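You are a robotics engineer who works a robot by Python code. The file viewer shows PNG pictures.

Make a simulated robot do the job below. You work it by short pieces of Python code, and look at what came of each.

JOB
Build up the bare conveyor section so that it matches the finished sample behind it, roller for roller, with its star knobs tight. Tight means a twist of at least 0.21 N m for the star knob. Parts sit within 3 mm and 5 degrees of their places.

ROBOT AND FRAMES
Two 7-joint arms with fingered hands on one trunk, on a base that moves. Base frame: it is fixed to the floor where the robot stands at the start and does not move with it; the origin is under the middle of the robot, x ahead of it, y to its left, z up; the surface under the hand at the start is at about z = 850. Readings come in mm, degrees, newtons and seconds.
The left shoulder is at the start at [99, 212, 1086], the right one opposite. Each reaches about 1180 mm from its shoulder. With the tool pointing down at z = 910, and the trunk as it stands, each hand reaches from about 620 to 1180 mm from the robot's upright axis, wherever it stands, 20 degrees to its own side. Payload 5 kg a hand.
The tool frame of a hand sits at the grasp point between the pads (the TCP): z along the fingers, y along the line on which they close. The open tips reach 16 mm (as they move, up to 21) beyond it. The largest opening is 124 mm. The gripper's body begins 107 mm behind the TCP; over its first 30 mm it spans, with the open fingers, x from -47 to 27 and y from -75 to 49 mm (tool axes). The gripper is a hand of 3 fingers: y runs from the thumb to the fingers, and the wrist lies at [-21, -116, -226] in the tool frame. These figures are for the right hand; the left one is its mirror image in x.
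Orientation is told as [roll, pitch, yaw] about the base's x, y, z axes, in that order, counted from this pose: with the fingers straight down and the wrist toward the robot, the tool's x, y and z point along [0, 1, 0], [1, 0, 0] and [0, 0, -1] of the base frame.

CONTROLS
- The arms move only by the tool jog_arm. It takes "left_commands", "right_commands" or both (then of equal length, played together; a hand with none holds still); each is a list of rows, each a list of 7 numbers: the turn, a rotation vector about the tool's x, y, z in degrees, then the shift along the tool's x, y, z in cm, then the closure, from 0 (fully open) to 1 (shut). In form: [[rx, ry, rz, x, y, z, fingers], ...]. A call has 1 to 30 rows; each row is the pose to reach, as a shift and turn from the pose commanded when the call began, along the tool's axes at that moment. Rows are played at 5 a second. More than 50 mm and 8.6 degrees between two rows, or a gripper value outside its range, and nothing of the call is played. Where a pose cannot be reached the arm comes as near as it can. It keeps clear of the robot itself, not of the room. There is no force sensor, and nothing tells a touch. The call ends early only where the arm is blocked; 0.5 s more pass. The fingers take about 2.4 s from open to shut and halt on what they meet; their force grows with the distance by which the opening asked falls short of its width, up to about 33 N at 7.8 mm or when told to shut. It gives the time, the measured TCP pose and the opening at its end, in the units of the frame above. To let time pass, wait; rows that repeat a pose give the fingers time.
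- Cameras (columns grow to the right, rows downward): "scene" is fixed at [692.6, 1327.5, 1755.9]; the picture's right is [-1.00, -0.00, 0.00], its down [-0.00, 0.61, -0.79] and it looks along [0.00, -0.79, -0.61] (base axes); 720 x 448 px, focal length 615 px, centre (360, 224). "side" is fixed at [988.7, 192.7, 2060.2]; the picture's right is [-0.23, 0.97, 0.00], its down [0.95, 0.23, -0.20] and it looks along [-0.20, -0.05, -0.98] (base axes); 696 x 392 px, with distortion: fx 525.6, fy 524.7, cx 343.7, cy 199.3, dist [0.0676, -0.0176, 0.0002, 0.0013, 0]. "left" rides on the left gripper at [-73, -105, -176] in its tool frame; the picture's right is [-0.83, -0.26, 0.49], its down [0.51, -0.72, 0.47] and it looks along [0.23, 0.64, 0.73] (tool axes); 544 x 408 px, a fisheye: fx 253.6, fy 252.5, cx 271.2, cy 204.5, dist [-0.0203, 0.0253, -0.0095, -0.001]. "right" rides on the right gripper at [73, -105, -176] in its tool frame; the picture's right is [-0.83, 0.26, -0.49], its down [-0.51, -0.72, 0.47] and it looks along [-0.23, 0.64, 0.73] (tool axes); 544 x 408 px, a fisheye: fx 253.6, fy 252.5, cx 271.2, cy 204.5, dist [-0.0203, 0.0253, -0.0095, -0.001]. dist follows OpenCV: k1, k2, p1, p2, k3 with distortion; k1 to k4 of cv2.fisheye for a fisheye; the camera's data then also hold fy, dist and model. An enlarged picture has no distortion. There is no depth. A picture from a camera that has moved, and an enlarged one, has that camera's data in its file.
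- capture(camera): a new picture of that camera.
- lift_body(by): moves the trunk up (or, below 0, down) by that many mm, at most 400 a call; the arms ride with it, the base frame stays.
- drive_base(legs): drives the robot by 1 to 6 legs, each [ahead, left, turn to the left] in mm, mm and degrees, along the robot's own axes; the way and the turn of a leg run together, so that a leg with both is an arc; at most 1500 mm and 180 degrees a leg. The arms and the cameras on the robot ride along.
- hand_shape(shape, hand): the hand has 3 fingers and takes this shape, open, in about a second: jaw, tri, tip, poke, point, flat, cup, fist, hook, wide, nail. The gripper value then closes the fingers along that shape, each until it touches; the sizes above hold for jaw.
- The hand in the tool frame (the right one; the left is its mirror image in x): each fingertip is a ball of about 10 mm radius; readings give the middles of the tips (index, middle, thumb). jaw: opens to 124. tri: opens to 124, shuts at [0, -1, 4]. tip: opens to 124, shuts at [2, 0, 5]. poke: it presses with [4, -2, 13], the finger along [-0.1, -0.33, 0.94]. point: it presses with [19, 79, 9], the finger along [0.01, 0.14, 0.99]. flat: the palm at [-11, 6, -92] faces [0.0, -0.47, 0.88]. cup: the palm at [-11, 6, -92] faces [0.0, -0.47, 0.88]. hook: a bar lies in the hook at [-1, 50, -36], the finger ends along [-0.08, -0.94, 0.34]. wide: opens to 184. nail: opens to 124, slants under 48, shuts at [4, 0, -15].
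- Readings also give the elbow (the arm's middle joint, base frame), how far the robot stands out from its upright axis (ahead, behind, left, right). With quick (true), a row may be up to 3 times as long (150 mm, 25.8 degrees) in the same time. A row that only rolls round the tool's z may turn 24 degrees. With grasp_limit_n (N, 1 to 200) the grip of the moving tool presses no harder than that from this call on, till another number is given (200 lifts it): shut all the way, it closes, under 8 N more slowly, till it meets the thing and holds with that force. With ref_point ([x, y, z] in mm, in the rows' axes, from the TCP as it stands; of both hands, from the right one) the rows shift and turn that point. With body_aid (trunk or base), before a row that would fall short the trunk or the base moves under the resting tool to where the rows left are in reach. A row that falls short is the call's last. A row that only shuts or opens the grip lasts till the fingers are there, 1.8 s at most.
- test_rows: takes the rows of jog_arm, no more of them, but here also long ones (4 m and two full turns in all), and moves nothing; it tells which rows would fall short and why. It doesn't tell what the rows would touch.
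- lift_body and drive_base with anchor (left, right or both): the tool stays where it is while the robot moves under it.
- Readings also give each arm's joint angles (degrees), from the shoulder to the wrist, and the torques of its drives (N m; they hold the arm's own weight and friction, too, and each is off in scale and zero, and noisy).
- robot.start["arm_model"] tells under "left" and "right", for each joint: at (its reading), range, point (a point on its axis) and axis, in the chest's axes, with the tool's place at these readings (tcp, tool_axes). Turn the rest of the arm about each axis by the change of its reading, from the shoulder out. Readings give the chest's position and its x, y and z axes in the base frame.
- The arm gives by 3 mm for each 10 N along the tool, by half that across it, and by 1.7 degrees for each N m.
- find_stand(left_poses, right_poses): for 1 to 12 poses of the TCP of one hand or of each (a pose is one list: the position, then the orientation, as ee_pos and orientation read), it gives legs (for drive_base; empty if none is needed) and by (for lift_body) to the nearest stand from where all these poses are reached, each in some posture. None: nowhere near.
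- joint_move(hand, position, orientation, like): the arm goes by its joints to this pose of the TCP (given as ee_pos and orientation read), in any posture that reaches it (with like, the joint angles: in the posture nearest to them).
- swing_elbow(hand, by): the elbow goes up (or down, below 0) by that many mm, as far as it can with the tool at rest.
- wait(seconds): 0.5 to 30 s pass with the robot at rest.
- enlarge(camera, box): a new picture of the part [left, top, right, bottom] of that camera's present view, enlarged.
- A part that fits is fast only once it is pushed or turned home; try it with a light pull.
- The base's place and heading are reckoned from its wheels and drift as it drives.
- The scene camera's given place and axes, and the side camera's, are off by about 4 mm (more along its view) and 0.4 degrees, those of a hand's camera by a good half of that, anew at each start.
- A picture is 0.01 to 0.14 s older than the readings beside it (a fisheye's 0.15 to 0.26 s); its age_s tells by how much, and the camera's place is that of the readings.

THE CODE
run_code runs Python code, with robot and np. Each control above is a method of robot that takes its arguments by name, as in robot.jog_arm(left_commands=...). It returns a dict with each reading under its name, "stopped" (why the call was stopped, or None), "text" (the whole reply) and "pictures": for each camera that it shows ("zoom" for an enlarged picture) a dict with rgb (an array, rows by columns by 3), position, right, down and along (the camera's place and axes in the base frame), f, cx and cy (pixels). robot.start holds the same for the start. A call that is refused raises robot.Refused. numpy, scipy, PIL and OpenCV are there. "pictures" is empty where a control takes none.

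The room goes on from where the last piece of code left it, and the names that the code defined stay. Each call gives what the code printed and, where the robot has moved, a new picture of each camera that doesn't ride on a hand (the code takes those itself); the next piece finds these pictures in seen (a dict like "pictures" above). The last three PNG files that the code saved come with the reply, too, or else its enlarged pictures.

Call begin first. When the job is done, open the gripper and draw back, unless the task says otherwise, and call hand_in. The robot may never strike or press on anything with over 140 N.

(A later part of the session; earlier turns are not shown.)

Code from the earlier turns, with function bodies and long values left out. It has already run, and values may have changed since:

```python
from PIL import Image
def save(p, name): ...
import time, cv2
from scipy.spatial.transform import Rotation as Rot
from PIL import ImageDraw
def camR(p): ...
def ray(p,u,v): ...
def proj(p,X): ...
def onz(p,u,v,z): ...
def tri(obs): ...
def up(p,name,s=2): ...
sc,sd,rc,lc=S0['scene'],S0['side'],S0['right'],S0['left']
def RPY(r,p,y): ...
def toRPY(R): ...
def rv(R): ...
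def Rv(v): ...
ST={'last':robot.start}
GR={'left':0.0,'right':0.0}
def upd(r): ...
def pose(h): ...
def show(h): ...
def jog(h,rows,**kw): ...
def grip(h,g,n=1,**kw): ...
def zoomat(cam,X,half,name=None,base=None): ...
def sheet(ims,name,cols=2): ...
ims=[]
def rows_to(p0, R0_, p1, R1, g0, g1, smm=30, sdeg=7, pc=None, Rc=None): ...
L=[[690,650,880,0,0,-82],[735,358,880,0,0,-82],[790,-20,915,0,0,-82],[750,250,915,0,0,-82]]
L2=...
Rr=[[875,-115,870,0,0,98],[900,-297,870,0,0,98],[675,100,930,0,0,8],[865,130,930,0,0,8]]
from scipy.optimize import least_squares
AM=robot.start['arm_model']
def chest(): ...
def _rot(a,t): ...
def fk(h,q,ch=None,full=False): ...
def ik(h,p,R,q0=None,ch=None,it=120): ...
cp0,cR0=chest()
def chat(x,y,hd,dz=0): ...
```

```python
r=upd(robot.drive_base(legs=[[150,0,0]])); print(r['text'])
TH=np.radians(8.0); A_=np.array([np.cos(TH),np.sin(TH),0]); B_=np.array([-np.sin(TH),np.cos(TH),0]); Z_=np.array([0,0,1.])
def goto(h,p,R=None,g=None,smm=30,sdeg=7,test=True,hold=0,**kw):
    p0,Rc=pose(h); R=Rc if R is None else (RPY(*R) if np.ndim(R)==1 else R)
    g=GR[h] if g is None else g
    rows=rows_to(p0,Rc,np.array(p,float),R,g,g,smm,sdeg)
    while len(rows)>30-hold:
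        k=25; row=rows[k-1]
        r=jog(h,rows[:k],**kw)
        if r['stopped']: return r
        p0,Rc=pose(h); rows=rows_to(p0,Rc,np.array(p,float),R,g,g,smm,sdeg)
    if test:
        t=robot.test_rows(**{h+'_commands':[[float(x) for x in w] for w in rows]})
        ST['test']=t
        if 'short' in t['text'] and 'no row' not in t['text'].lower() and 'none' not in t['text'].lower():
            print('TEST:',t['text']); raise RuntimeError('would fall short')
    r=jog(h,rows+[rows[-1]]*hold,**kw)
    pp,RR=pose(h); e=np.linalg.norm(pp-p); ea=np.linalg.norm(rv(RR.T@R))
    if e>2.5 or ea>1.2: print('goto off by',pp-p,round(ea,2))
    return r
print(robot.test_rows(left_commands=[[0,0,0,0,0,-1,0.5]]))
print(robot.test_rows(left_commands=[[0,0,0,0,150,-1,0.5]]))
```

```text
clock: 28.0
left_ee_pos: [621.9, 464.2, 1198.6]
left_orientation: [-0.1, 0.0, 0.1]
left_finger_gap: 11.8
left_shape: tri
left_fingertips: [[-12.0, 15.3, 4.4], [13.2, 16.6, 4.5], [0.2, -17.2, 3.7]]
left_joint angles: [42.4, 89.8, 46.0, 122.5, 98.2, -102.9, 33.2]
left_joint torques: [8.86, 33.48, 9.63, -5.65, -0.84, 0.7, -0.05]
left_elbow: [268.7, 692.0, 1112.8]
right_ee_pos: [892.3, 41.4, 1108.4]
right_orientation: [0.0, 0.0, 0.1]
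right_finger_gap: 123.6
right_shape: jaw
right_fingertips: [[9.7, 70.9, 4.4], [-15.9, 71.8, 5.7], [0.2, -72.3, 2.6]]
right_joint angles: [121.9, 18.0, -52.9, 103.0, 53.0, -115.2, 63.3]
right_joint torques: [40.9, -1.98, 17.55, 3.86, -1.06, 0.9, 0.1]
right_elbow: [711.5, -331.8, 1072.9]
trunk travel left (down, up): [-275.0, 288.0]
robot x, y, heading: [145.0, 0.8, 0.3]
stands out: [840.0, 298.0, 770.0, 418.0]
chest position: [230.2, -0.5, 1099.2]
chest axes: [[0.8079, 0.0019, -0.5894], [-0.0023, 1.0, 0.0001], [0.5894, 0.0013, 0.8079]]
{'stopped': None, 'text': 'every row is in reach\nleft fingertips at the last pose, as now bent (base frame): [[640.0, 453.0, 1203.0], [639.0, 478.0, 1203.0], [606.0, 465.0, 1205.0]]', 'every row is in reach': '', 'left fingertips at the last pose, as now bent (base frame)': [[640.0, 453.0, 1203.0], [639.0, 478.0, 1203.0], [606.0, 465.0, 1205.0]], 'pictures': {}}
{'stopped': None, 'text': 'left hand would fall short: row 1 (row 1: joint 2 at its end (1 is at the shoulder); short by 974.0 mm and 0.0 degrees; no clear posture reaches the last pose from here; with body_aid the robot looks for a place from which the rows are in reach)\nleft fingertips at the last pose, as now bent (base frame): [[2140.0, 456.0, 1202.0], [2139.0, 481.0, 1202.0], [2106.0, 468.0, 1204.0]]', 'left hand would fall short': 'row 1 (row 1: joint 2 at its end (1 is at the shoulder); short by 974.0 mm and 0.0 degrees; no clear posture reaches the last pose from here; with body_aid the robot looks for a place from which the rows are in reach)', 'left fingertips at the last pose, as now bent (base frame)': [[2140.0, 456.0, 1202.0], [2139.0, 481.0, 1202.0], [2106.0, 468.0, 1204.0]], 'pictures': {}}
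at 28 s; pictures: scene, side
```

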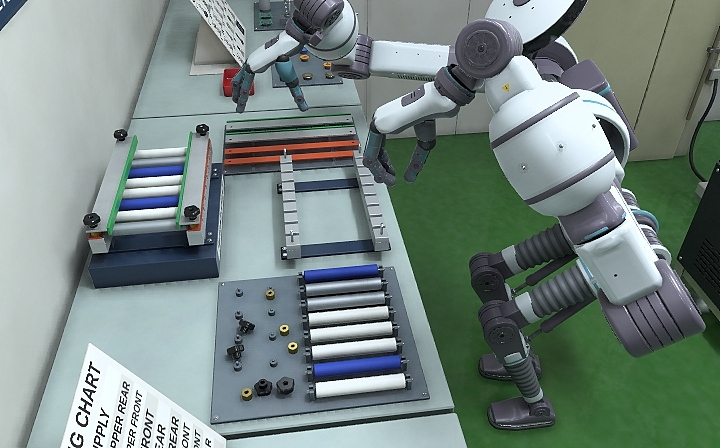

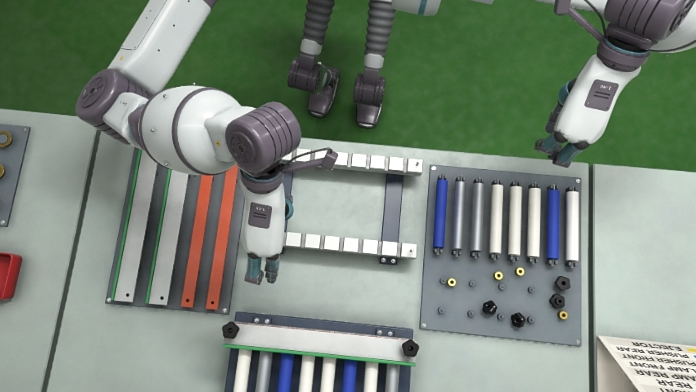

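```python
def goto(h,p,R=None,g=None,smm=30,sdeg=7,test=True,hold=0,**kw):
    p=np.array(p,float)
    p0,Rc=pose(h); R=Rc if R is None else (RPY(*R) if np.ndim(R)==1 else R)
    g=GR[h] if g is None else g
    while True:
        p0,Rc=pose(h); rows=rows_to(p0,Rc,p,R,g,g,smm,sdeg)
        last=len(rows)<=30-hold
        if not last: rows=rows[:25]
        if test:
            t=robot.test_rows(**{h+'_commands':[[float(x) for x in w] for w in rows]})
            if not t['text'].startswith('every row is in reach'):
                print('TEST:',t['text']); raise RuntimeError('would fall short')
        r=jog(h,rows+([rows[-1]]*hold if last else []),**kw)
        if r['stopped'] or last: break
    pp,RR=pose(h); e=np.linalg.norm(pp-p); ea=np.linalg.norm(rv(RR.T@R))
    if e>2.5 or ea>1.2: print('goto off by',pp-p,round(ea,2))
    return r
def cap(cam):
    r=robot.capture(camera=cam); upd(r); return r['pictures'][cam]
goto('right',[850,-260,1100],[0,0,70]); show('right')
goto('left',[760,560,1020],[0,0,-40],g=0.7); show('left')
pl=cap('left'); pr=cap('right'); up(pl,'a.png'); up(pr,'b.png')
```

```text
right [851.3, -258.1, 1100.0] [0.1, 0.0, 69.9] gap 123.7 q [113.7, 52.9, -40.9, 99.2, 104.1, -95.6, -21.0] t 30.7
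left [759.8, 560.9, 1021.9] [-0.1, -0.2, -39.6] gap 36.1 q [33.9, 87.2, 24.9, 101.1, 108.9, -79.7, -27.0] t 33.1
at 33 s; pictures: scene, side, a.png, b.png
```

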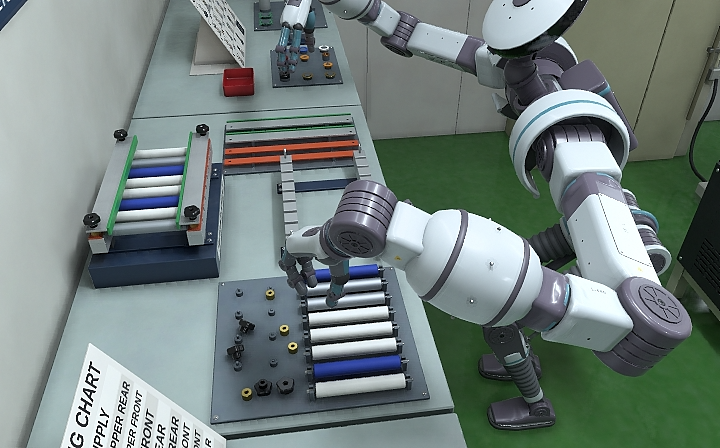

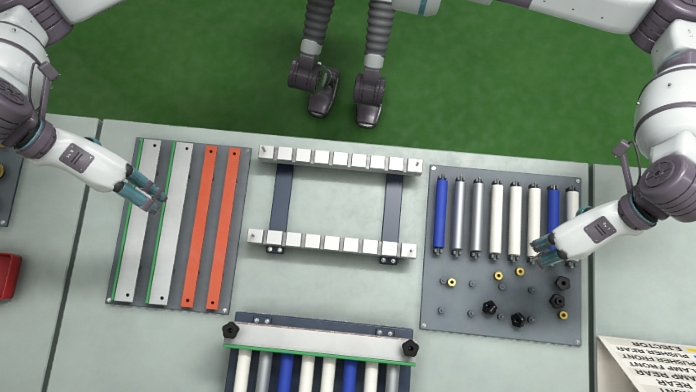

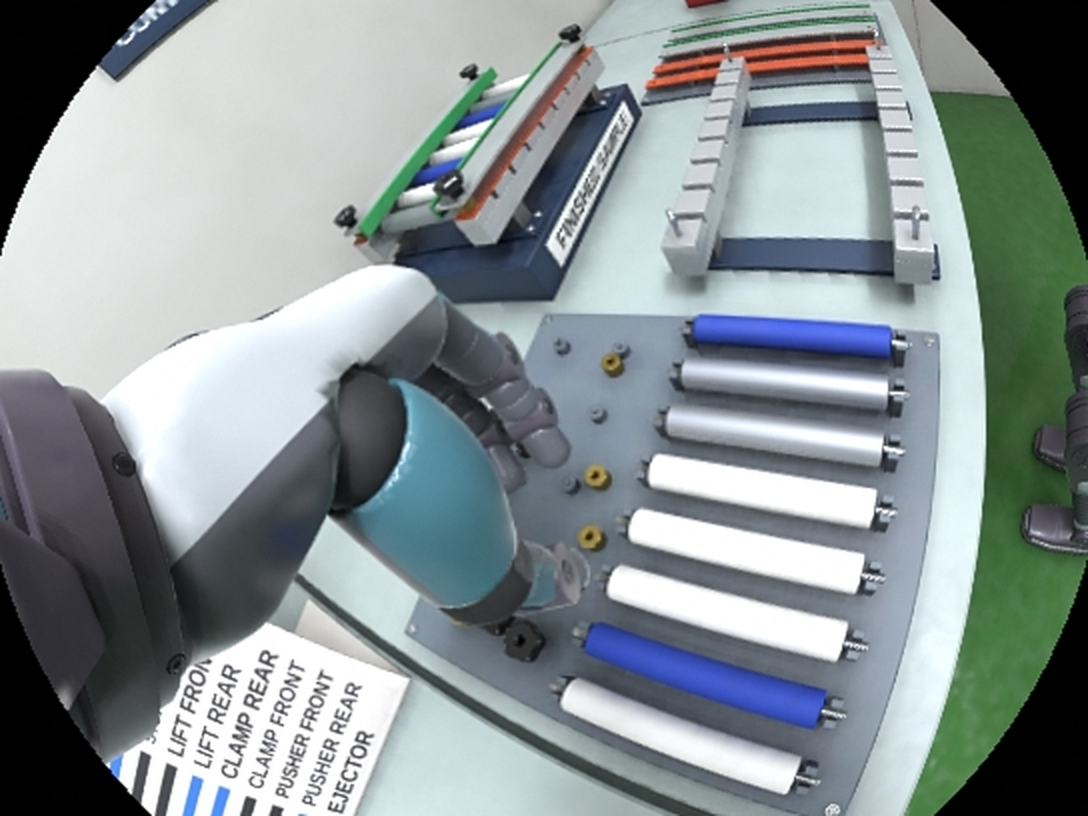

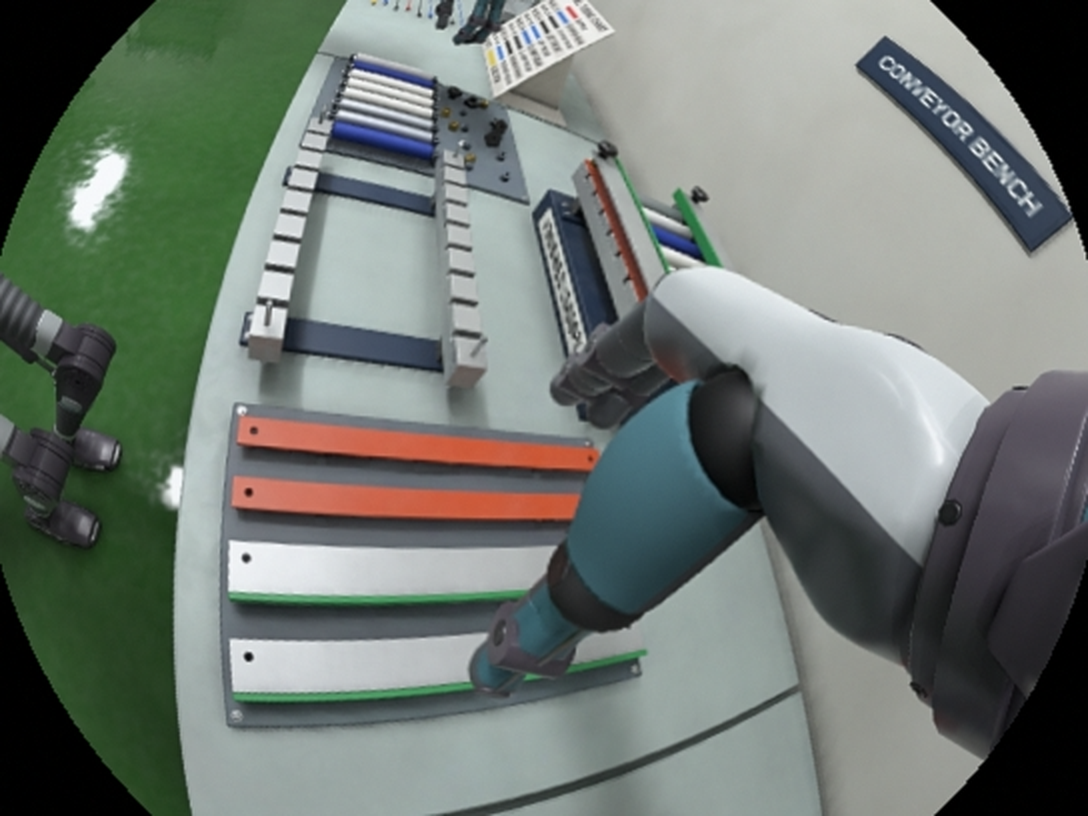

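```python
def mount(h,p):
    t,R=pose(h); return R.T@(p['position']-t), camR(p)@R
print(robot.capture(camera='left')['text'])
for k in range(2):
    p=cap('left'); show('left'); print(p['position'],p['right'],mount('left',p))
np.set_printoptions(precision=4)
for k in range(5):
    jog('left',[[0,0,0,0,0,1,0.7],[0,0,0,0,0,0,0.7],[0,0,0,0,0,0,0.7]]); p=cap('left'); show('left'); print(p['position'],p['right'],p['age_s'],mount('left',p)[0],mount('left',p)[1][0], fk('left',ST['last']['left_joint angles'])[0], ST['last']['chest position'], ST['last']['robot x, y, heading'])
np.set_printoptions(precision=2)
```

```text
taken
left [759.8, 560.9, 1021.9] [-0.1, -0.2, -39.6] gap 36.1 q [33.9, 87.2, 24.9, 101.1, 108.9, -79.7, -27.0] t 33.1
[ 631.8  571.  1197.6] [-0.73 -0.47 -0.49] (array([ -74.12, -104.45, -175.94]), array([[-0.83, -0.26,  0.49],
       [ 0.51, -0.72,  0.47],
       [ 0.23,  0.64,  0.73]]))
left [759.8, 560.9, 1021.9] [-0.1, -0.2, -39.6] gap 36.1 q [33.9, 87.2, 24.9, 101.1, 108.9, -79.7, -27.0] t 33.1
[ 631.8  571.  1197.6] [-0.73 -0.47 -0.49] (array([ -74.12, -104.45, -175.94]), array([[-0.83, -0.26,  0.49],
       [ 0.51, -0.72,  0.47],
       [ 0.23,  0.64,  0.73]]))
left [759.5, 560.8, 1020.9] [-0.1, 0.0, -40.1] gap 36.1 q [34.0, 87.3, 24.6, 100.9, 109.3, -79.7, -27.7] t 34.1
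[ 632.9  570.2 1197. ] [-0.7353 -0.4669 -0.4913] 0.193 [ -74.663  -102.8938 -175.97  ] [-0.8299 -0.2617  0.4927] [ 760.3456  560.4032 1021.6358] [231.1, 0.1, 1097.8] [145.1, 0.8, 0.3]
left [760.3, 559.2, 1020.0] [0.0, 0.0, -40.1] gap 36.1 q [34.0, 87.4, 24.4, 101.0, 109.3, -79.6, -27.6] t 35.0
[ 633.3  571.4 1197.3] [-0.7343 -0.4674 -0.4923] 0.206 [ -72.4717 -105.0033 -177.3   ] [-0.8305 -0.2606  0.4923] [ 760.0686  559.1707 1020.9802] [230.8, -0.3, 1097.8] [145.1, 0.8, 0.3]
left [761.8, 560.1, 1020.3] [-0.1, 0.0, -40.1] gap 36.1 q [34.1, 87.4, 24.3, 100.9, 109.3, -79.6, -27.7] t 35.9
[ 634.6  573.  1197.1] [-0.7352 -0.4675 -0.4907] 0.203 [ -72.3735 -105.6072 -176.674 ] [-0.8303 -0.2612  0.4921] [ 760.6316  560.3284 1020.6664] [231.1, 0.1, 1097.8] [145.1, 0.8, 0.3]
left [760.1, 560.0, 1021.6] [-0.1, 0.0, -40.1] gap 36.1 q [34.2, 87.5, 24.2, 101.0, 109.4, -79.5, -27.6] t 36.9
[ 633.3  571.7 1196.6] [-0.7348 -0.4673 -0.4916] 0.182 [ -73.0306 -104.5283 -174.8728] [-0.8299 -0.2611  0.493 ] [ 760.7029  559.145  1021.3999] [231.1, 0.2, 1097.8] [145.1, 0.8, 0.3]
left [759.9, 559.5, 1021.2] [-0.1, 0.0, -40.1] gap 36.1 q [34.3, 87.4, 24.1, 101.1, 109.3, -79.5, -27.5] t 37.9
[ 632.7  570.6 1197.5] [-0.7357 -0.466  -0.4915] 0.178 [ -73.7495 -104.4478 -176.1716] [-0.8295 -0.2626  0.4929] [ 760.625   558.7116 1020.6127] [231.1, 0.3, 1097.8] [145.1, 0.8, 0.3]
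at 38 s; pictures: scene, side
```

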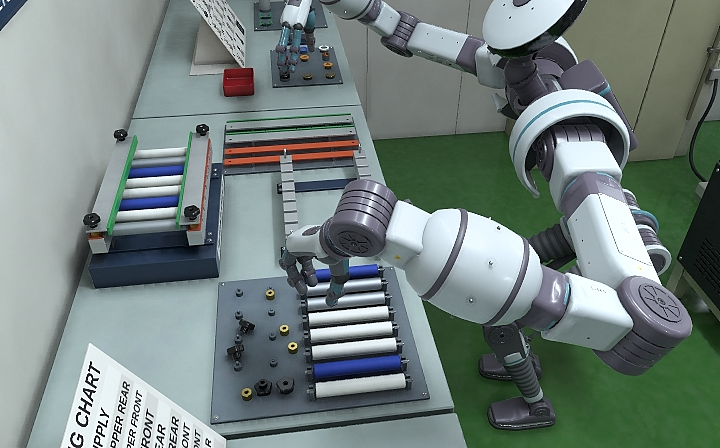

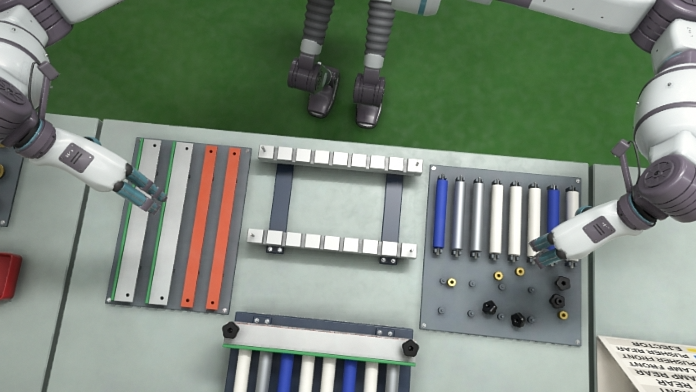

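```python
CMD={}
for h in ['left','right']: CMD[h]=pose(h)
CMD['left']=(np.array([760.4,559.8,1020.8]),RPY(-0.08,0,-40.1))
RES={'left':[],'right':[]}
def jog(h,rows,**kw):
    rows=[[float(x) for x in row] for row in rows]
    r=robot.jog_arm(**{h+'_commands':rows},**kw); GR[h]=rows[-1][6]; upd(r)
    p,R=CMD[h]; w=np.array(rows[-1]); CMD[h]=(p+R@w[3:6]*10,R@Rv(w[:3]))
    if r['stopped']:
        print(r['text']); CMD[h]=pose(h); raise RuntimeError('stopped')
    return r
def dev(h):
    p,R=pose(h); return p-CMD[h][0], rv(R@CMD[h][1].T)
def goto(h,p,R=None,g=None,smm=30,sdeg=7,test=True,hold=0,**kw):
    p=np.array(p,float)
    R=CMD[h][1] if R is None else (RPY(*R) if np.ndim(R)==1 else R)
    g=GR[h] if g is None else g
    while True:
        p0,Rc=CMD[h]; rows=rows_to(p0,Rc,p,R,g,g,smm,sdeg)
        last=len(rows)<=30-hold
        if not last: rows=rows[:25]
        if test:
            t=robot.test_rows(**{h+'_commands':[[float(x) for x in w] for w in rows]})
            if not t['text'].startswith('every row is in reach'):
                print('TEST:',t['text']); raise RuntimeError('would fall short')
        r=jog(h,rows+([rows[-1]]*hold if last else []),**kw)
        if last: break
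    d,a=dev(h); RES[h].append(np.r_[d,a])
    if np.linalg.norm(d)>3 or np.linalg.norm(a)>1.2: print('goto off by',d,a)
    return r
def zm(cam,X,half=45,base=None):
    p=base if base is not None else cap(cam)
    u,v=proj(p,X); H,W=p['rgb'].shape[:2]
    hy=half if cam in('left','right') else half*H/W
    u=min(max(u,half),W-half); v=min(max(v,hy),H-hy)
    z=robot.enlarge(camera=cam,box=[int(round(u-half)),int(round(v-hy)),int(round(u+half)),int(round(v+hy))])['pictures']['zoom']
    z=dict(z); z['cam']=cam
    return z
p=cap('left')
zs=[zm('left',X,45,p) for X in [[620,560,875],[800,490,875],[650,274,920],[840,301,920]]]
print({k:v for k,v in zs[0].items() if k!='rgb'})
sheet(zs,'a.png')
```

```text
{'position': array([ 632.7,  570.6, 1197.5]), 'right': array([-0.74, -0.47, -0.49]), 'down': array([-0.22,  0.85, -0.47]), 'along': array([ 0.64, -0.24, -0.73]), 'f': 689.7, 'cx': -315.9, 'cy': -227.9, 'age_s': 0.178, 'cam': 'left'}
at 38 s; pictures: a.png
```

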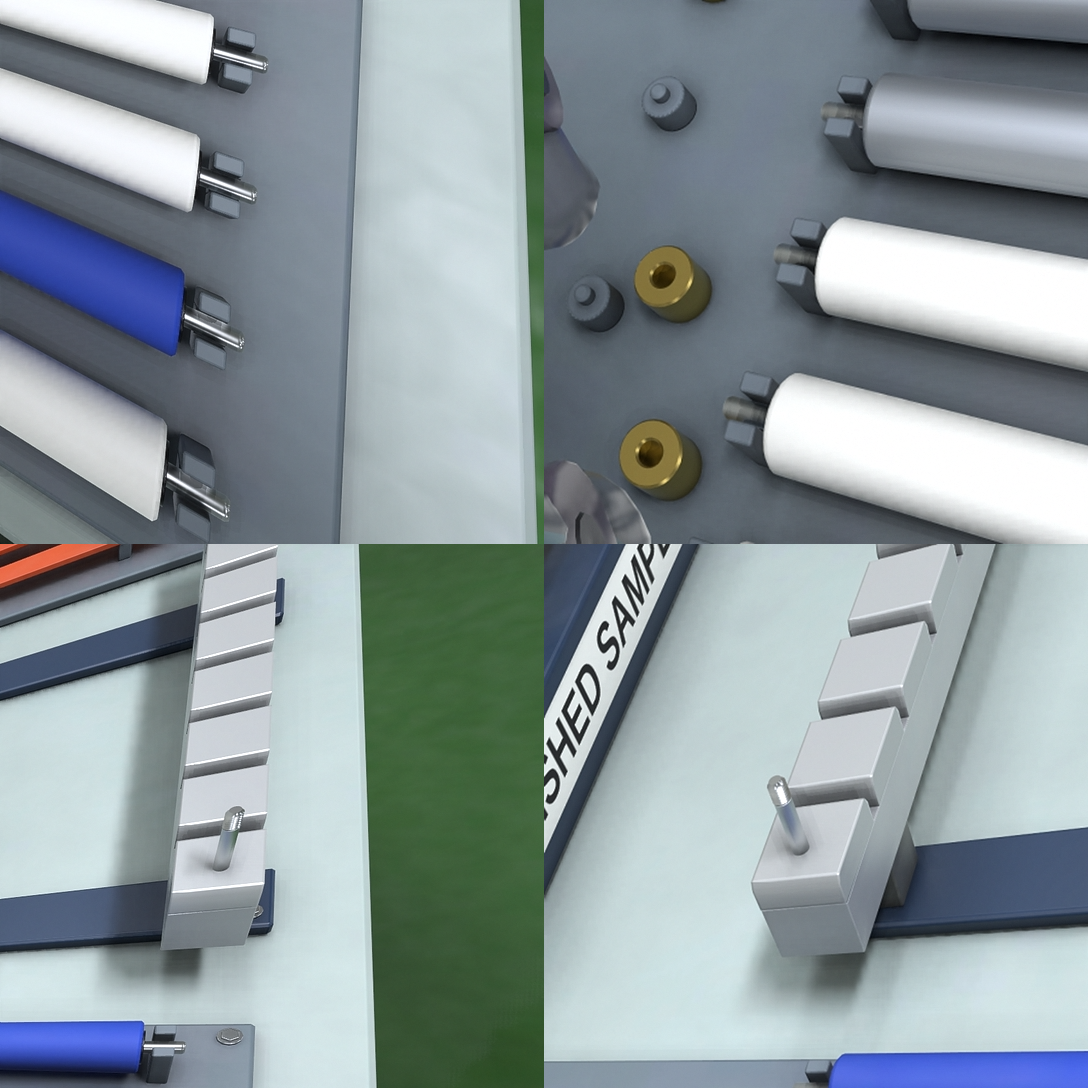

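```python
LM={}
for k,(u,v,z) in {'t1':(434,168,855),'t2':(577,181,855),'t3':(576,342,855),'t4':(424,325,855),'s1':(451.5,282.5,866),'s2':(498,276,866),'s3':(520,272,866),'s4':(563.5,315,866)}.items(): LM[k]=onz(sd,u,v,z)
LM['FL']=np.array([840.9,301.2,912]); LM['NL']=np.array([650.7,274.1,912]); LM['FR']=np.array([888.9,-40,912]); LM['NR']=np.array([698.6,-70,912])
def rect(p,C,half,s=8,ax=None,half2=None):
    # view of a plane through C; picture right = ax[0], down = ax[1]
    e1,e2=ax if ax is not None else (-B_,-A_)
    n=int(2*half*s); m=int(2*(half2 or half)*s)
    gx,gy=np.meshgrid((np.arange(n)-(n-1)/2)/s,(np.arange(m)-(m-1)/2)/s)
    X=np.array(C)+gx.reshape(-1,1)*e1+gy.reshape(-1,1)*e2
    uv=proj(p,X).astype(np.float32)
    return cv2.remap(np.asarray(p['rgb']).astype(np.uint8),uv[:,0].reshape(m,n)-PXO,uv[:,1].reshape(m,n)-PXO,cv2.INTER_CUBIC)
PXO=0.5
VIEWS=[]
def handmask(h,u,v):
    if h=='right': u=544-u
    poly=np.array([[0,175],[60,185],[125,150],[190,122],[230,140],[275,170],[295,235],[305,300],[280,320],[220,320],[160,275],[100,340],[40,408],[0,408]],np.int32)
    return cv2.pointPolygonTest(poly,(float(u),float(v)),False)>=0
def survey(h,names,half=30,LMs=None):
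    LMs=LMs or LM
    upd(robot.wait(seconds=0.5)); p=cap(h); r=ST['last']
    V={'h':h,'p':p,'pose':pose(h),'cmd':CMD[h],'fk':fk(h,r[h+'_joint angles']),'z':{}}
    for k in names:
        u,v=proj(p,LMs[k])
        if not(30<u<514 and 30<v<378) or np.hypot(u-271,v-204)>245 or handmask(h,u,v): continue
        V['z'][k]=zm(h,LMs[k],half,p)
    VIEWS.append(V); return V
names=list(LM)
for P,O in [([760,560,1020],[0,0,-40]),([800,560,1000],[0,0,-82]),([850,600,1000],[0,0,-120]),([800,420,1010],[0,0,-82]),([800,420,1010],[0,0,-30]),([780,430,1010],[0,0,15]),([780,430,1010],[0,-25,0]),([780,430,1010],[-25,0,-60])]:
    try:
        goto('left',P,O); V=survey('left',names); print(list(V['z']),dev('left'),ST['last']['left_joint angles'])
    except RuntimeError as e: print(e)
def montage(Vs,names,name,half=16,s=5,LMs=None):
    LMs=LMs or LM
    n=int(2*half*s); S=Image.new('RGB',(n*len(Vs),n*len(names)))
    for i,V in enumerate(Vs):
        for j,k in enumerate(names):
            if k in V['z']:
                im=Image.fromarray(rect(V['z'][k],LMs[k],half,s)); d=ImageDraw.Draw(im); c=(n-1)/2
                d.line([c-6,c,c+6,c],fill='red'); d.line([c,c-6,c,c+6],fill='red'); d.text((2,2),f'{k} v{VIEWS.index(V) if False else i}',fill='red')
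                S.paste(im,(i*n,j*n))
    S.save(name)
montage(VIEWS,names[:6],'a.png'); montage(VIEWS,names[6:],'b.png')
```

```text
['t1', 't3', 't4', 's1', 's2', 'FL', 'NL', 'FR'] (array([ 1.6, -0.4,  0.1]), array([-0.08,  0.06, -0.1 ])) [34.3, 87.4, 24.1, 101.0, 109.3, -79.5, -27.6]
['t1', 's3', 's4', 'FL', 'NL', 'FR', 'NR'] (array([ 0.6,  0.5, -0.2]), array([0.09, 0.11, 0.  ])) [6.6, 110.2, 27.1, 82.3, 144.4, -83.1, -83.1]
['t1', 't2', 's3', 's4', 'NL', 'NR'] (array([ 1. ,  1. , -0.3]), array([ 0.04, -0.14, -0.  ])) [-15.4, 125.5, 36.2, 57.2, 148.5, -107.8, -125.5]
['t1', 's2', 'NL', 'FR', 'NR'] (array([ 0.3,  1. , -1.6]), array([ 0.24, -0.27,  0.1 ])) [7.9, 114.3, 28.3, 97.4, 145.5, -70.6, -71.6]
['t1', 't3', 's2', 's3', 's4', 'FL', 'NL', 'FR'] (array([0.1, 0.7, 1.8]), array([-0.05, -0.09,  0.1 ])) [32.5, 119.5, 1.9, 113.6, 124.3, -40.4, -12.4]
['t4', 's1', 'FL'] (array([ 0.3, -0.6,  0. ]), array([0.29, 0.08, 0.1 ])) [34.6, 141.8, -8.6, 125.1, 93.1, -30.8, 63.3]
['t3', 't4', 's1', 's3', 's4', 'FL'] (array([ 0.3, -0.2, -0.6]), array([0.18, 0.  , 0.18])) [57.5, 116.9, -23.9, 135.3, 43.1, -31.4, 77.5]
['t1', 's2', 'NL', 'FR', 'NR'] (array([ 0.1,  1. , -0.7]), array([-0.04, -0.14,  0.3 ])) [12.1, 136.3, -4.1, 91.0, 4.0, 71.4, 106.7]
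at 56 s; pictures: scene, side, a.png, b.png
```

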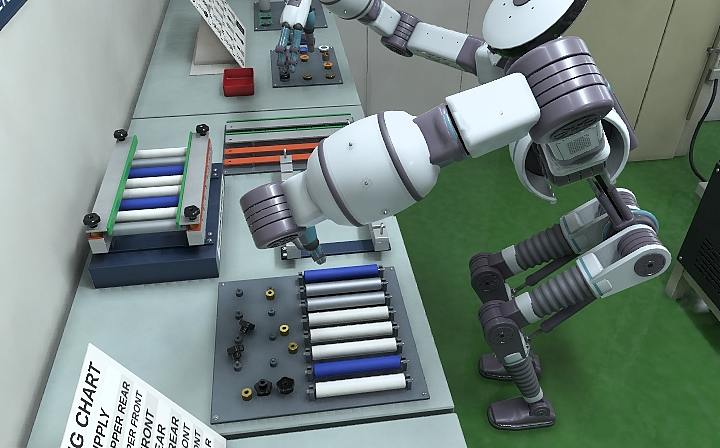

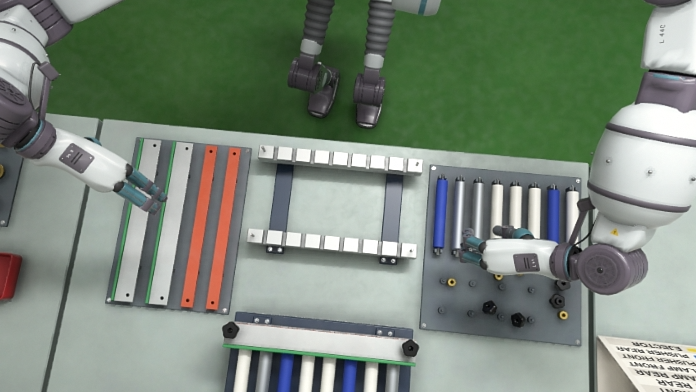

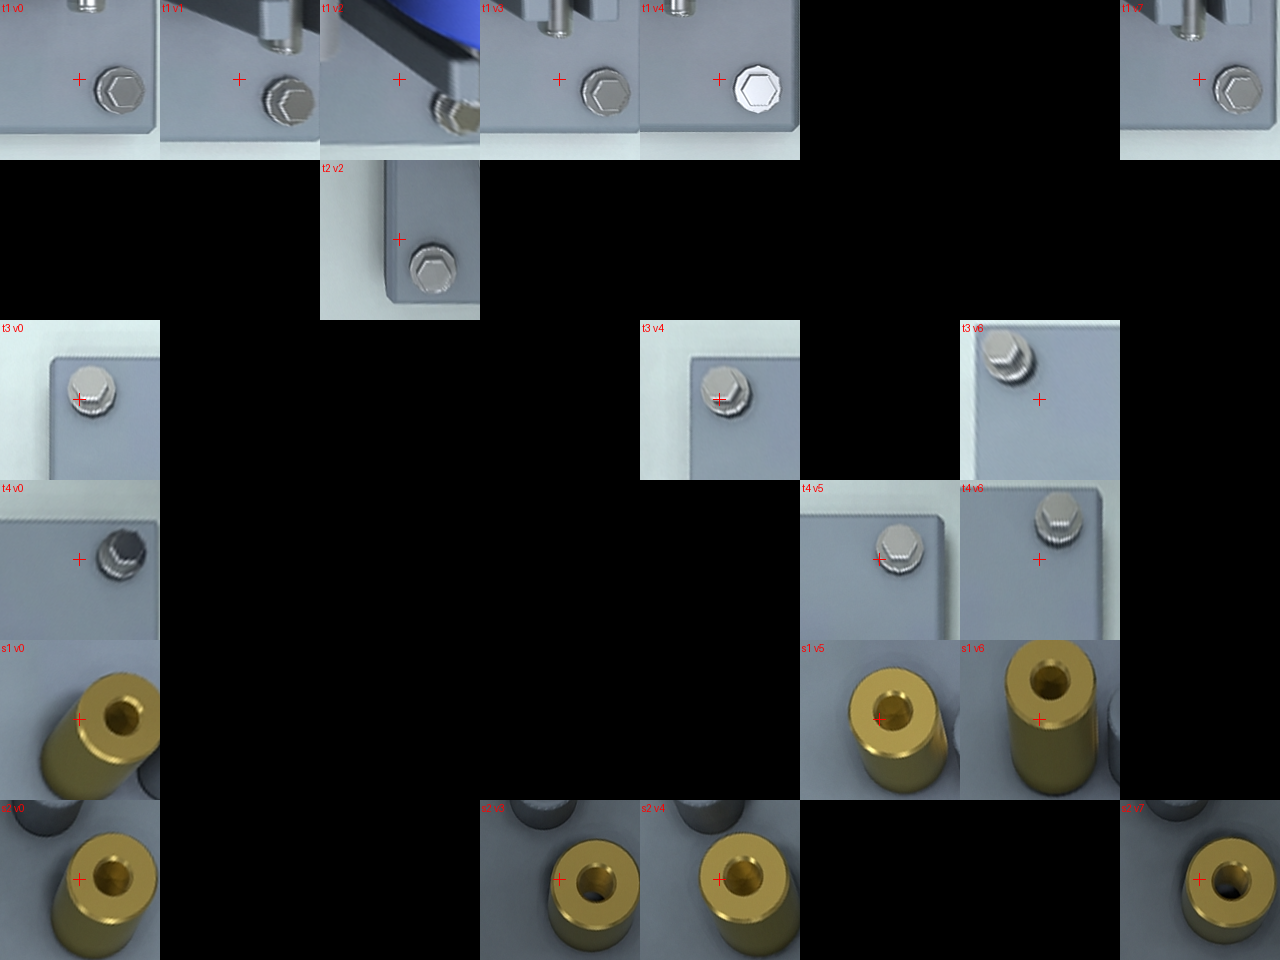

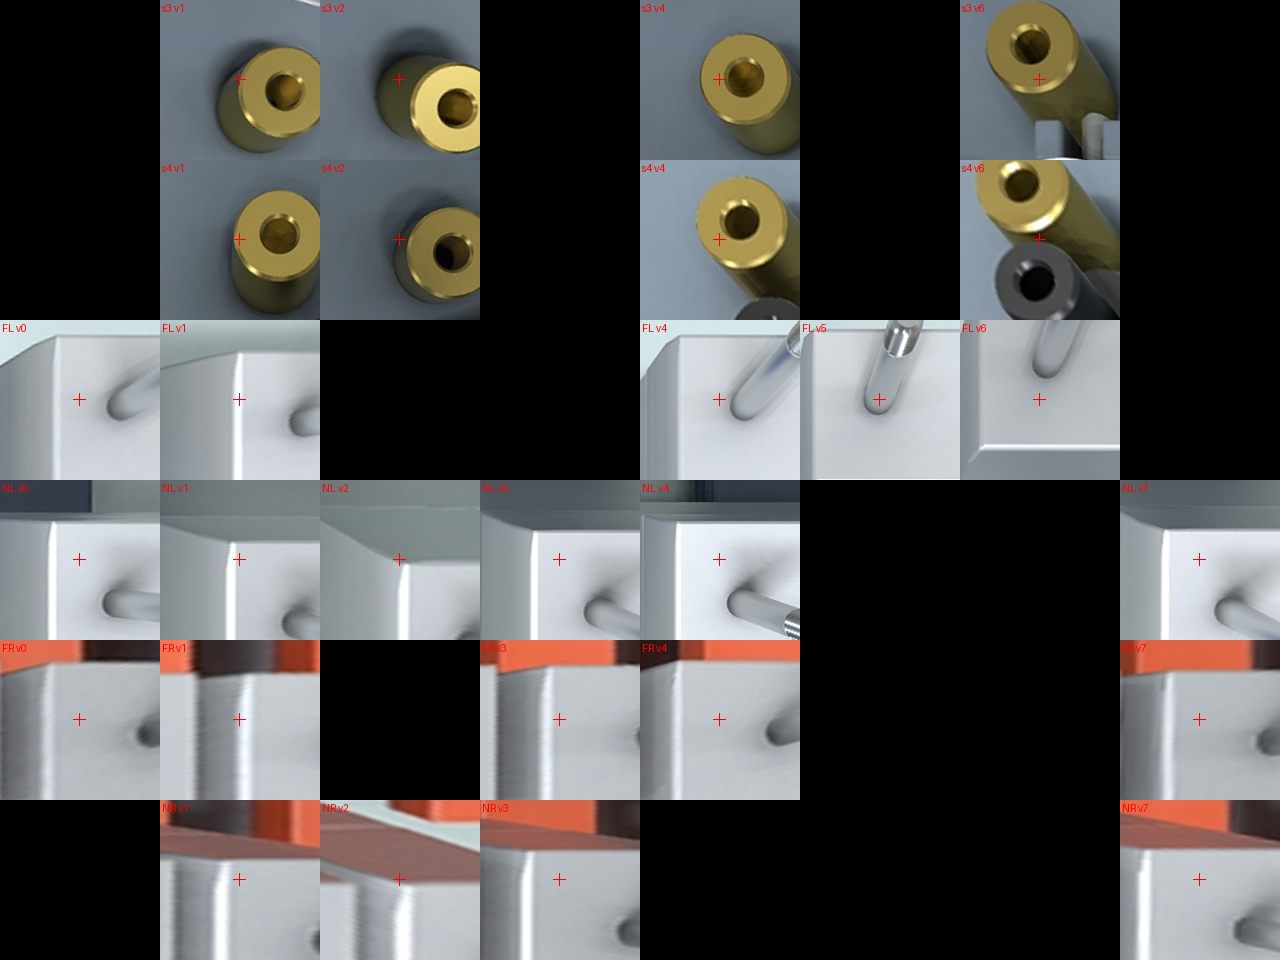

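```python
OBS=[]  # (view, name, ray in camera axes)
def click(V,k,dx,dy,C,name=None,z=None):
    X=np.array(C)-B_*dx-A_*dy; z=z or V['z'][k]
    d=camR(z)@(X-z['position']); OBS.append((V,name or k,d/np.linalg.norm(d)))
def clicks(Vs,names,data,half=16,s=5,LMs=None):
    LMs=LMs or LM; n=int(2*half*s); c=(n-1)/2
    for x,y in data:
        i,j=int(x//n),int(y//n); click(Vs[i],names[j],(x-i*n-c)/s,(y-j*n-c)/s,LMs[names[j]])
clicks(VIEWS,names[:6],[(122,92),(292,103),(607,92),(758,90),(1242,92),(434,274),(92,382),(721,383),(1001,345),(128,545),(900,540),(1058,510),(123,716),(893,710),(1050,680),(112,876),(596,882),(743,875),(1231,880)])
clicks(VIEWS,names[6:],[(285,90),(458,108),(744,76),(1030,45),(279,233),(452,252),(740,220),(1020,183),(121,407),(304,423),(745,405),(878,399),(1047,363),(117,603),(298,622),(599,612),(742,603),(1230,611)])
def meanR(Rs): return Rot.from_matrix(np.array(Rs)).mean().as_matrix()
NOM={}
def nominal(h):
    Vs=[V for V in VIEWS if V['h']==h]
    t=np.mean([V['pose'][1].T@(V['p']['position']-V['pose'][0]) for V in Vs],0); R=meanR([V['pose'][1].T@camR(V['p']).T for V in Vs]); return t,R
NOM['left']=nominal('left'); print(NOM['left'])
for V in VIEWS: print(V['fk'][0]-V['pose'][0], rv(V['fk'][1]@V['pose'][1].T), V['p']['position']-V['pose'][1]@NOM['left'][0]-V['pose'][0], rv(camR(V['p']).T@NOM['left'][1].T@V['pose'][1].T))
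def fused(V):
    h=V['h']; t,Rm=NOM[h]
    R=meanR([V['pose'][1],camR(V['p']).T@Rm.T]+[V['fk'][1]])
    p=(V['pose'][0]+V['p']['position']-R@t+V['fk'][0])/3
    return p,R
MNT={'left':np.zeros(6),'right':np.zeros(6)}
def ba(fixmount=(),sig=0.25,verbose=True):
    Vs=[]; [Vs.append(V) for V,_,_ in OBS if not any(V is W for W in Vs)]
    ks=sorted(set(k for _,k,_ in OBS)); F=[fused(V) for V in Vs]
    idx=[([i for i,W in enumerate(Vs) if W is V][0],ks.index(k),d) for V,k,d in OBS]
    x0=np.r_[MNT['left'],MNT['right'],np.zeros(6*len(Vs)),np.ravel([LM[k] for k in ks])]
    def f(x,raw=False):
        M={'left':x[:6],'right':x[6:12]}; D=x[12:12+6*len(Vs)].reshape(-1,6); X=x[12+6*len(Vs):].reshape(-1,3)
        cams=[]
        for V,(p,R),d in zip(Vs,F,D):
            h=V['h']; R=Rv(d[3:])@R; p=p+d[:3]; cams.append((p+R@(NOM[h][0]+M[h][:3]),R@Rv(M[h][3:])@NOM[h][1]))
        e=[]
        for i,j,d in idx:
            o,Rc=cams[i]; w=Rc@d; v=X[j]-o; e.append(v-w*(v@w))
        e=np.array(e)
        if raw: return e
        return np.r_[e.ravel()/sig,(D[:,:3]/0.45).ravel(),(D[:,3:]/0.05).ravel(),x[:3]/2.5,x[3:6]/0.25,x[6:9]/2.5,x[9:12]/0.25,(X-np.array([LM[k] for k in ks])).ravel()/30]
    s=least_squares(f,x0,loss='soft_l1',f_scale=2); x=s.x
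    cov=np.sqrt(np.diag(np.linalg.pinv(s.jac.T@s.jac)))
    MNT['left'],MNT['right']=x[:6],x[6:12]; e=np.linalg.norm(f(x,True),axis=1)
    for i,V in enumerate(Vs): V['d']=x[12+6*i:18+6*i]
    for j,k in enumerate(ks):
        LM[k]=x[12+6*len(Vs)+3*j:][:3]
        if verbose: print(k,LM[k],cov[12+6*len(Vs)+3*j:][:3],[round(float(a),2) for a,(i,jj,d) in zip(e,idx) if jj==j])
    print('mount',x[:12],'\n+-',cov[:12],'rms',np.sqrt((e**2).mean()),'view corr rms',np.sqrt((x[12:12+6*len(Vs)].reshape(-1,6)**2).mean(0)))
ba()
```

```text
(array([ -73.59, -103.63, -176.85]), array([[-0.83,  0.51,  0.23],
       [-0.26, -0.72,  0.64],
       [ 0.49,  0.47,  0.73]]))
[-0.84 -0.25  0.7 ] [ 0.01 -0.07 -0.02] [-2.43  0.4   0.32] [-0.05 -0.04 -0.05]
[-0.98 -0.27  0.55] [0.08 0.06 0.04] [-1.26  0.48  1.14] [0.   0.02 0.1 ]
[-0.34 -1.27  0.84] [ 0.02 -0.06  0.04] [ 0.53 -2.33  0.6 ] [-0.   -0.07  0.05]
[-0.9  -1.46  1.1 ] [ 0.01 -0.04 -0.12] [ 0.48 -0.99 -0.02] [-0.12  0.   -0.03]
[-0.37 -0.73 -1.16] [ 0.05  0.14 -0.1 ] [-0.81 -1.12 -1.77] [ 0.02  0.17 -0.06]
[ 0.11 -0.    0.53] [-0.   -0.05 -0.1 ] [-0.66  0.23 -0.16] [-0.06  0.01  0.01]
[0.35 0.66 0.9 ] [-0.03 -0.06  0.15] [0.42 1.4  0.45] [-0.01 -0.05  0.02]
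[ 1.31  0.28 -0.75] [ 0.11 -0.04 -0.08] [-0.01 -0.15 -0.31] [ 0.04 -0.1  -0.04]
FL [834.63 302.19 920.57] [0.53 0.62 1.1 ] [0.16, 0.12, 0.17, 0.08, 0.09]
NL [642.72 274.85 920.05] [0.86 0.91 1.33] [0.03, 0.16, 0.12, 0.13, 0.26]
s1 [874.72 409.82 872.2 ] [0.54 0.4  1.22] [0.09, 0.09, 0.15]
s2 [835.96 507.53 871.83] [0.53 0.38 1.37] [0.09, 0.11, 0.07, 0.04]
s3 [815.49 551.87 872.18] [0.37 0.44 1.15] [0.07, 0.12, 0.04, 0.14]
s4 [886.68 657.19 871.99] [0.54 0.64 1.21] [0.04, 0.08, 0.04, 0.09]
t1 [622.09 319.43 859.24] [0.86 0.78 1.43] [0.13, 0.12, 0.26, 0.06, 0.13]
t2 [574.47 647.72 858.4 ] [18.95  5.87 22.64] [0.0]
t3 [934.21 698.41 861.07] [0.95 0.98 1.49] [0.07, 0.11, 0.08]
t4 [980.82 370.4  860.66] [0.86 0.57 1.33] [0.1, 0.11, 0.19]
mount [ 0.54 -3.29  0.36 -0.14 -0.13 -0.1  -0.   -0.   -0.   -0.    0.   -0.  ] 
+- [0.8  0.77 1.04 0.09 0.11 0.12 2.5  2.5  2.5  0.25 0.25 0.25] rms 0.12082140935666098 view corr rms [0.14 0.36 0.26 0.01 0.01 0.01]
at 56 s; pictures: none, as the robot has not moved
```

```python
for V in VIEWS:
    p,R=fused(V); print(p+V['d'][:3]-V['cmd'][0], rv(R@V['cmd'][1].T))
ax=(LM['FL']-LM['NL']); print(np.linalg.norm(ax),np.degrees(np.arctan2(ax[1],ax[0])))
LM['FR']=LM['FL']-344*B_; LM['NR']=LM['NL']-344*B_
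n0=len(VIEWS)
names=['FL','NL','FR','NR','t1','t4','s1','s2','s3']
for P,O in [([790,330,1020],[0,0,-82]),([790,200,1020],[0,0,-82]),([790,80,1020],[0,0,-82]),([790,100,1020],[0,0,-40]),([760,250,1020],[0,0,-20]),([760,300,1020],[0,0,20])]:
    try:
        goto('left',P,O); V=survey('left',names); print(list(V['z']),dev('left'),ST['last']['left_joint angles'])
    except RuntimeError as e: print(e)
VL=VIEWS[n0:]
montage(VL,names,'a.png',half=12,s=6)
```

```text
[ 0.55 -0.57  0.49] [-0.09  0.03 -0.12]
[0.11 0.51 0.32] [0.11 0.14 0.05]
[ 1.16 -0.    0.08] [ 0.04 -0.18  0.03]
[ 0.04  0.17 -0.95] [ 0.2  -0.28  0.05]
[-0.23  0.72  0.22] [-0.03  0.02  0.05]
[ 0.06 -0.21  0.15] [0.27 0.06 0.07]
[ 0.32 -0.01 -0.25] [ 0.17 -0.03  0.24]
[ 0.54  0.77 -0.66] [ 0.01 -0.18  0.26]
193.85022922704397 8.109615493025476
['NL', 'FR', 'NR', 't1', 't4', 's1'] (array([-0.5,  1.5,  0.3]), array([0.3 , 0.04, 0.2 ])) [17.0, 133.6, 9.5, 105.1, -12.1, 56.6, 97.7]
['FL', 'NL', 'NR', 't1'] (array([ 0.1,  0.6, -0.7]), array([ 0.23, -0.17,  0.2 ])) [8.9, 135.9, 25.5, 111.0, -18.1, 47.5, 113.4]
['NR'] (array([ 1.6,  0.9, -1.3]), array([0.3 , 0.04, 0.2 ])) [-1.8, 139.8, 42.7, 112.4, -28.8, 41.9, 132.0]
TEST: left hand would fall short: row 6, 7 (row 6: joint 2, 7 at its end (1 is at the shoulder); short by 0.0 mm and 3.0 degrees; another posture of the arm reaches the last pose; with body_aid the robot looks for a place from which the rows are in reach)
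left fingertips at the last pose, as now bent (base frame): [[805.0, 74.0, 1014.0], [821.0, 93.0, 1015.0], [768.0, 120.0, 1015.0]]
would fall short
TEST: left hand would fall short: row 8, 9 (row 8: joint 2, 7 at its end (1 is at the shoulder); short by 19.0 mm and 7.0 degrees; another posture of the arm reaches the last pose; with body_aid the robot looks for a place from which the rows are in reach)
left fingertips at the last pose, as now bent (base frame): [[783.0, 230.0, 1014.0], [791.0, 253.0, 1015.0], [733.0, 261.0, 1015.0]]
would fall short
TEST: left hand would fall short: row 7, 8, 9, 10, 11, 12, 13, 14, 15 (row 7: joint 2, 7 at its end (1 is at the shoulder); short by 6.0 mm and 4.0 degrees; another posture of the arm reaches the last pose; with body_aid the robot looks for a place from which the rows are in reach)
left fingertips at the last pose, as now bent (base frame): [[791.0, 299.0, 1014.0], [782.0, 322.0, 1016.0], [732.0, 290.0, 1015.0]]
would fall short
at 61 s; pictures: scene, side, a.png
```

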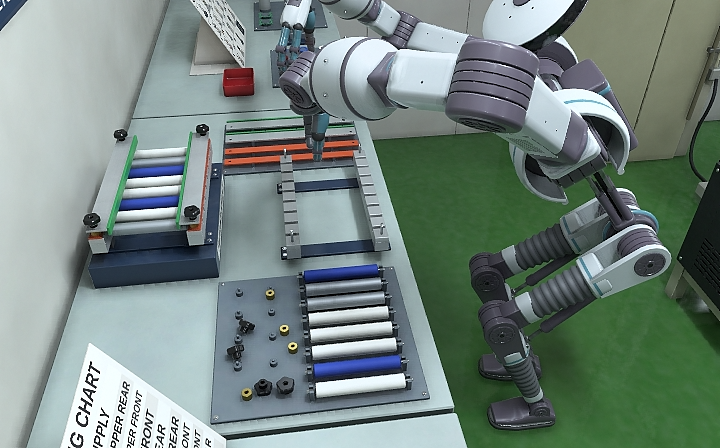

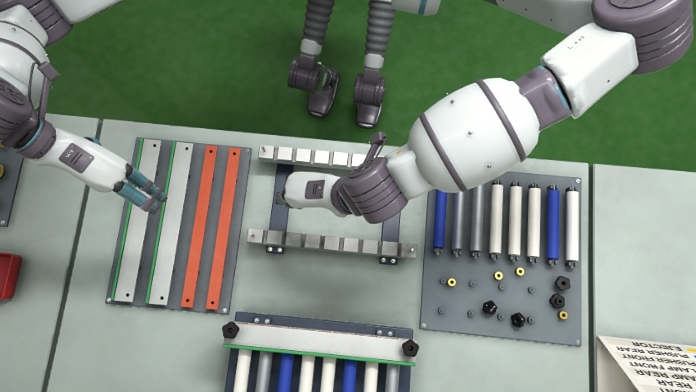

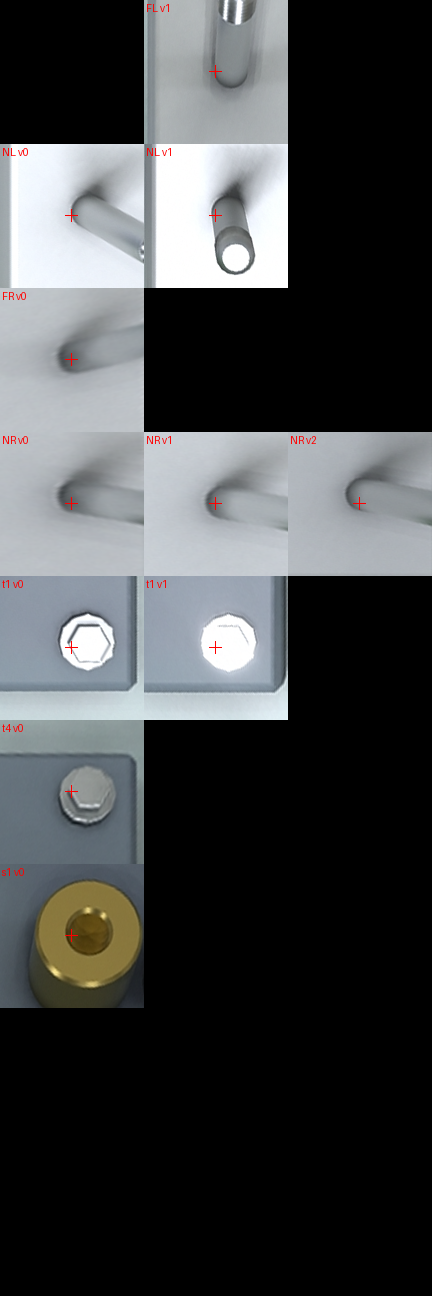

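```python
clicks(VL,names,[(231,72),(87,211),(229,212),(74,357),(74,497),(222,500),(362,494),(89,643),(231,643),(88,789),(89,932)],half=12,s=6)
goto('left',[760,560,1050],[0,0,-82]); show('left')
for k,(u,v) in {'o1n':(233,153),'o1f':(212,303),'o2n':(211,152),'o2f':(188,301),'g1n':(186,149),'g1f':(162,298),'g2n':(155,146),'g2f':(128,294)}.items(): LM[k]=onz(sd,u,v,872)+[-3,-6,0]
n0=len(VIEWS)
namesR=['o1n','o1f','o2n','o2f','g1n','g1f','g2n','g2f','FR','NR','FL','NL']
for P,O in [([850,-260,1050],[0,0,70]),([900,-200,1000],[0,0,98]),([900,-300,1000],[0,0,130]),([880,-200,1020],[0,0,30]),([900,-300,1020],[0,0,-10]),([850,-250,1020],[0,-25,10]),([800,-60,1020],[0,0,30]),([800,100,1020],[0,0,60]),([800,100,1020],[0,0,98])]:
    try:
        goto('right',P,O); V=survey('right',namesR); print(list(V['z']),dev('right'),ST['last']['right_joint angles'])
    except RuntimeError as e: print(e)
VR=VIEWS[n0:]
montage(VR,namesR[:6],'a.png',half=16,s=5);montage(VR,namesR[6:],'b.png',half=16,s=5)
```

```text
left [759.7, 560.2, 1050.7] [0.1, 0.2, -81.7] gap 36.1 q [14.3, 105.0, 29.8, 86.2, -40.5, 89.4, 104.1] t 65.3
['o1n', 'o2n', 'g1n', 'g2n', 'FR', 'NR', 'FL', 'NL'] (array([-1.2,  1. , -0.9]), array([ 0.13,  0.06, -0.1 ])) [107.9, 55.0, -40.6, 102.3, 102.7, -91.7, -22.7]
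['o1n', 'o2n', 'g1n', 'g1f', 'g2n', 'NR', 'FL', 'NL'] (array([-1.1,  1.2, -0.7]), array([0.1 , 0.01, 0.2 ])) [109.0, 42.0, -45.2, 88.4, 106.5, -100.0, -49.2]
['o1n', 'o1f', 'o2n', 'o2f', 'g1n', 'g1f', 'g2n', 'NR', 'NL'] (array([ 0.2,  1.1, -1.6]), array([-0.27,  0.17, -0.  ])) [120.8, 45.3, -62.2, 75.1, 119.8, -115.3, -86.3]
['o1n', 'o1f', 'o2n', 'FR'] (array([-1.1,  0.7, -1.2]), array([-0.05,  0.09,  0.1 ])) [127.4, 58.6, -70.6, 113.0, 82.9, -74.9, 25.3]
['o1f', 'o2f', 'g1f', 'g2f'] (array([-0.5,  0.8, -1.9]), array([-0.31, -0.05,  0.2 ])) [128.5, 61.9, -72.5, 113.7, 66.5, -89.0, 58.4]
['o1f', 'o2f', 'g1f', 'FR'] (array([-1.6, -1.7,  0.2]), array([-0.2 ,  0.07,  0.02])) [120.2, 74.4, -69.5, 133.8, 49.4, -62.7, 57.6]
['g2f', 'NR', 'FL'] (array([-0.5,  0.5,  0.2]), array([ 0. , -0. ,  0.2])) [131.7, 48.4, -73.5, 124.3, 77.5, -79.4, 47.2]
goto off by [-1.   0.9 -3.2] [-0.26  0.15  0.3 ]
['o1f', 'FR', 'FL', 'NL'] (array([-1.1,  0.7, -3.1]), array([-0.26,  0.15,  0.3 ])) [130.4, 30.8, -73.3, 112.2, 86.0, -72.0, 23.5]
goto off by [-1.   0.6 -2.9] [ 0.23 -0.17  0.4 ]
['NL'] (array([-1.1,  0.7, -3. ]), array([ 0.11, -0.08,  0.3 ])) [124.6, 26.8, -67.1, 101.0, 106.8, -77.6, -22.5]
at 87 s; pictures: scene, side, a.png, b.png
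```

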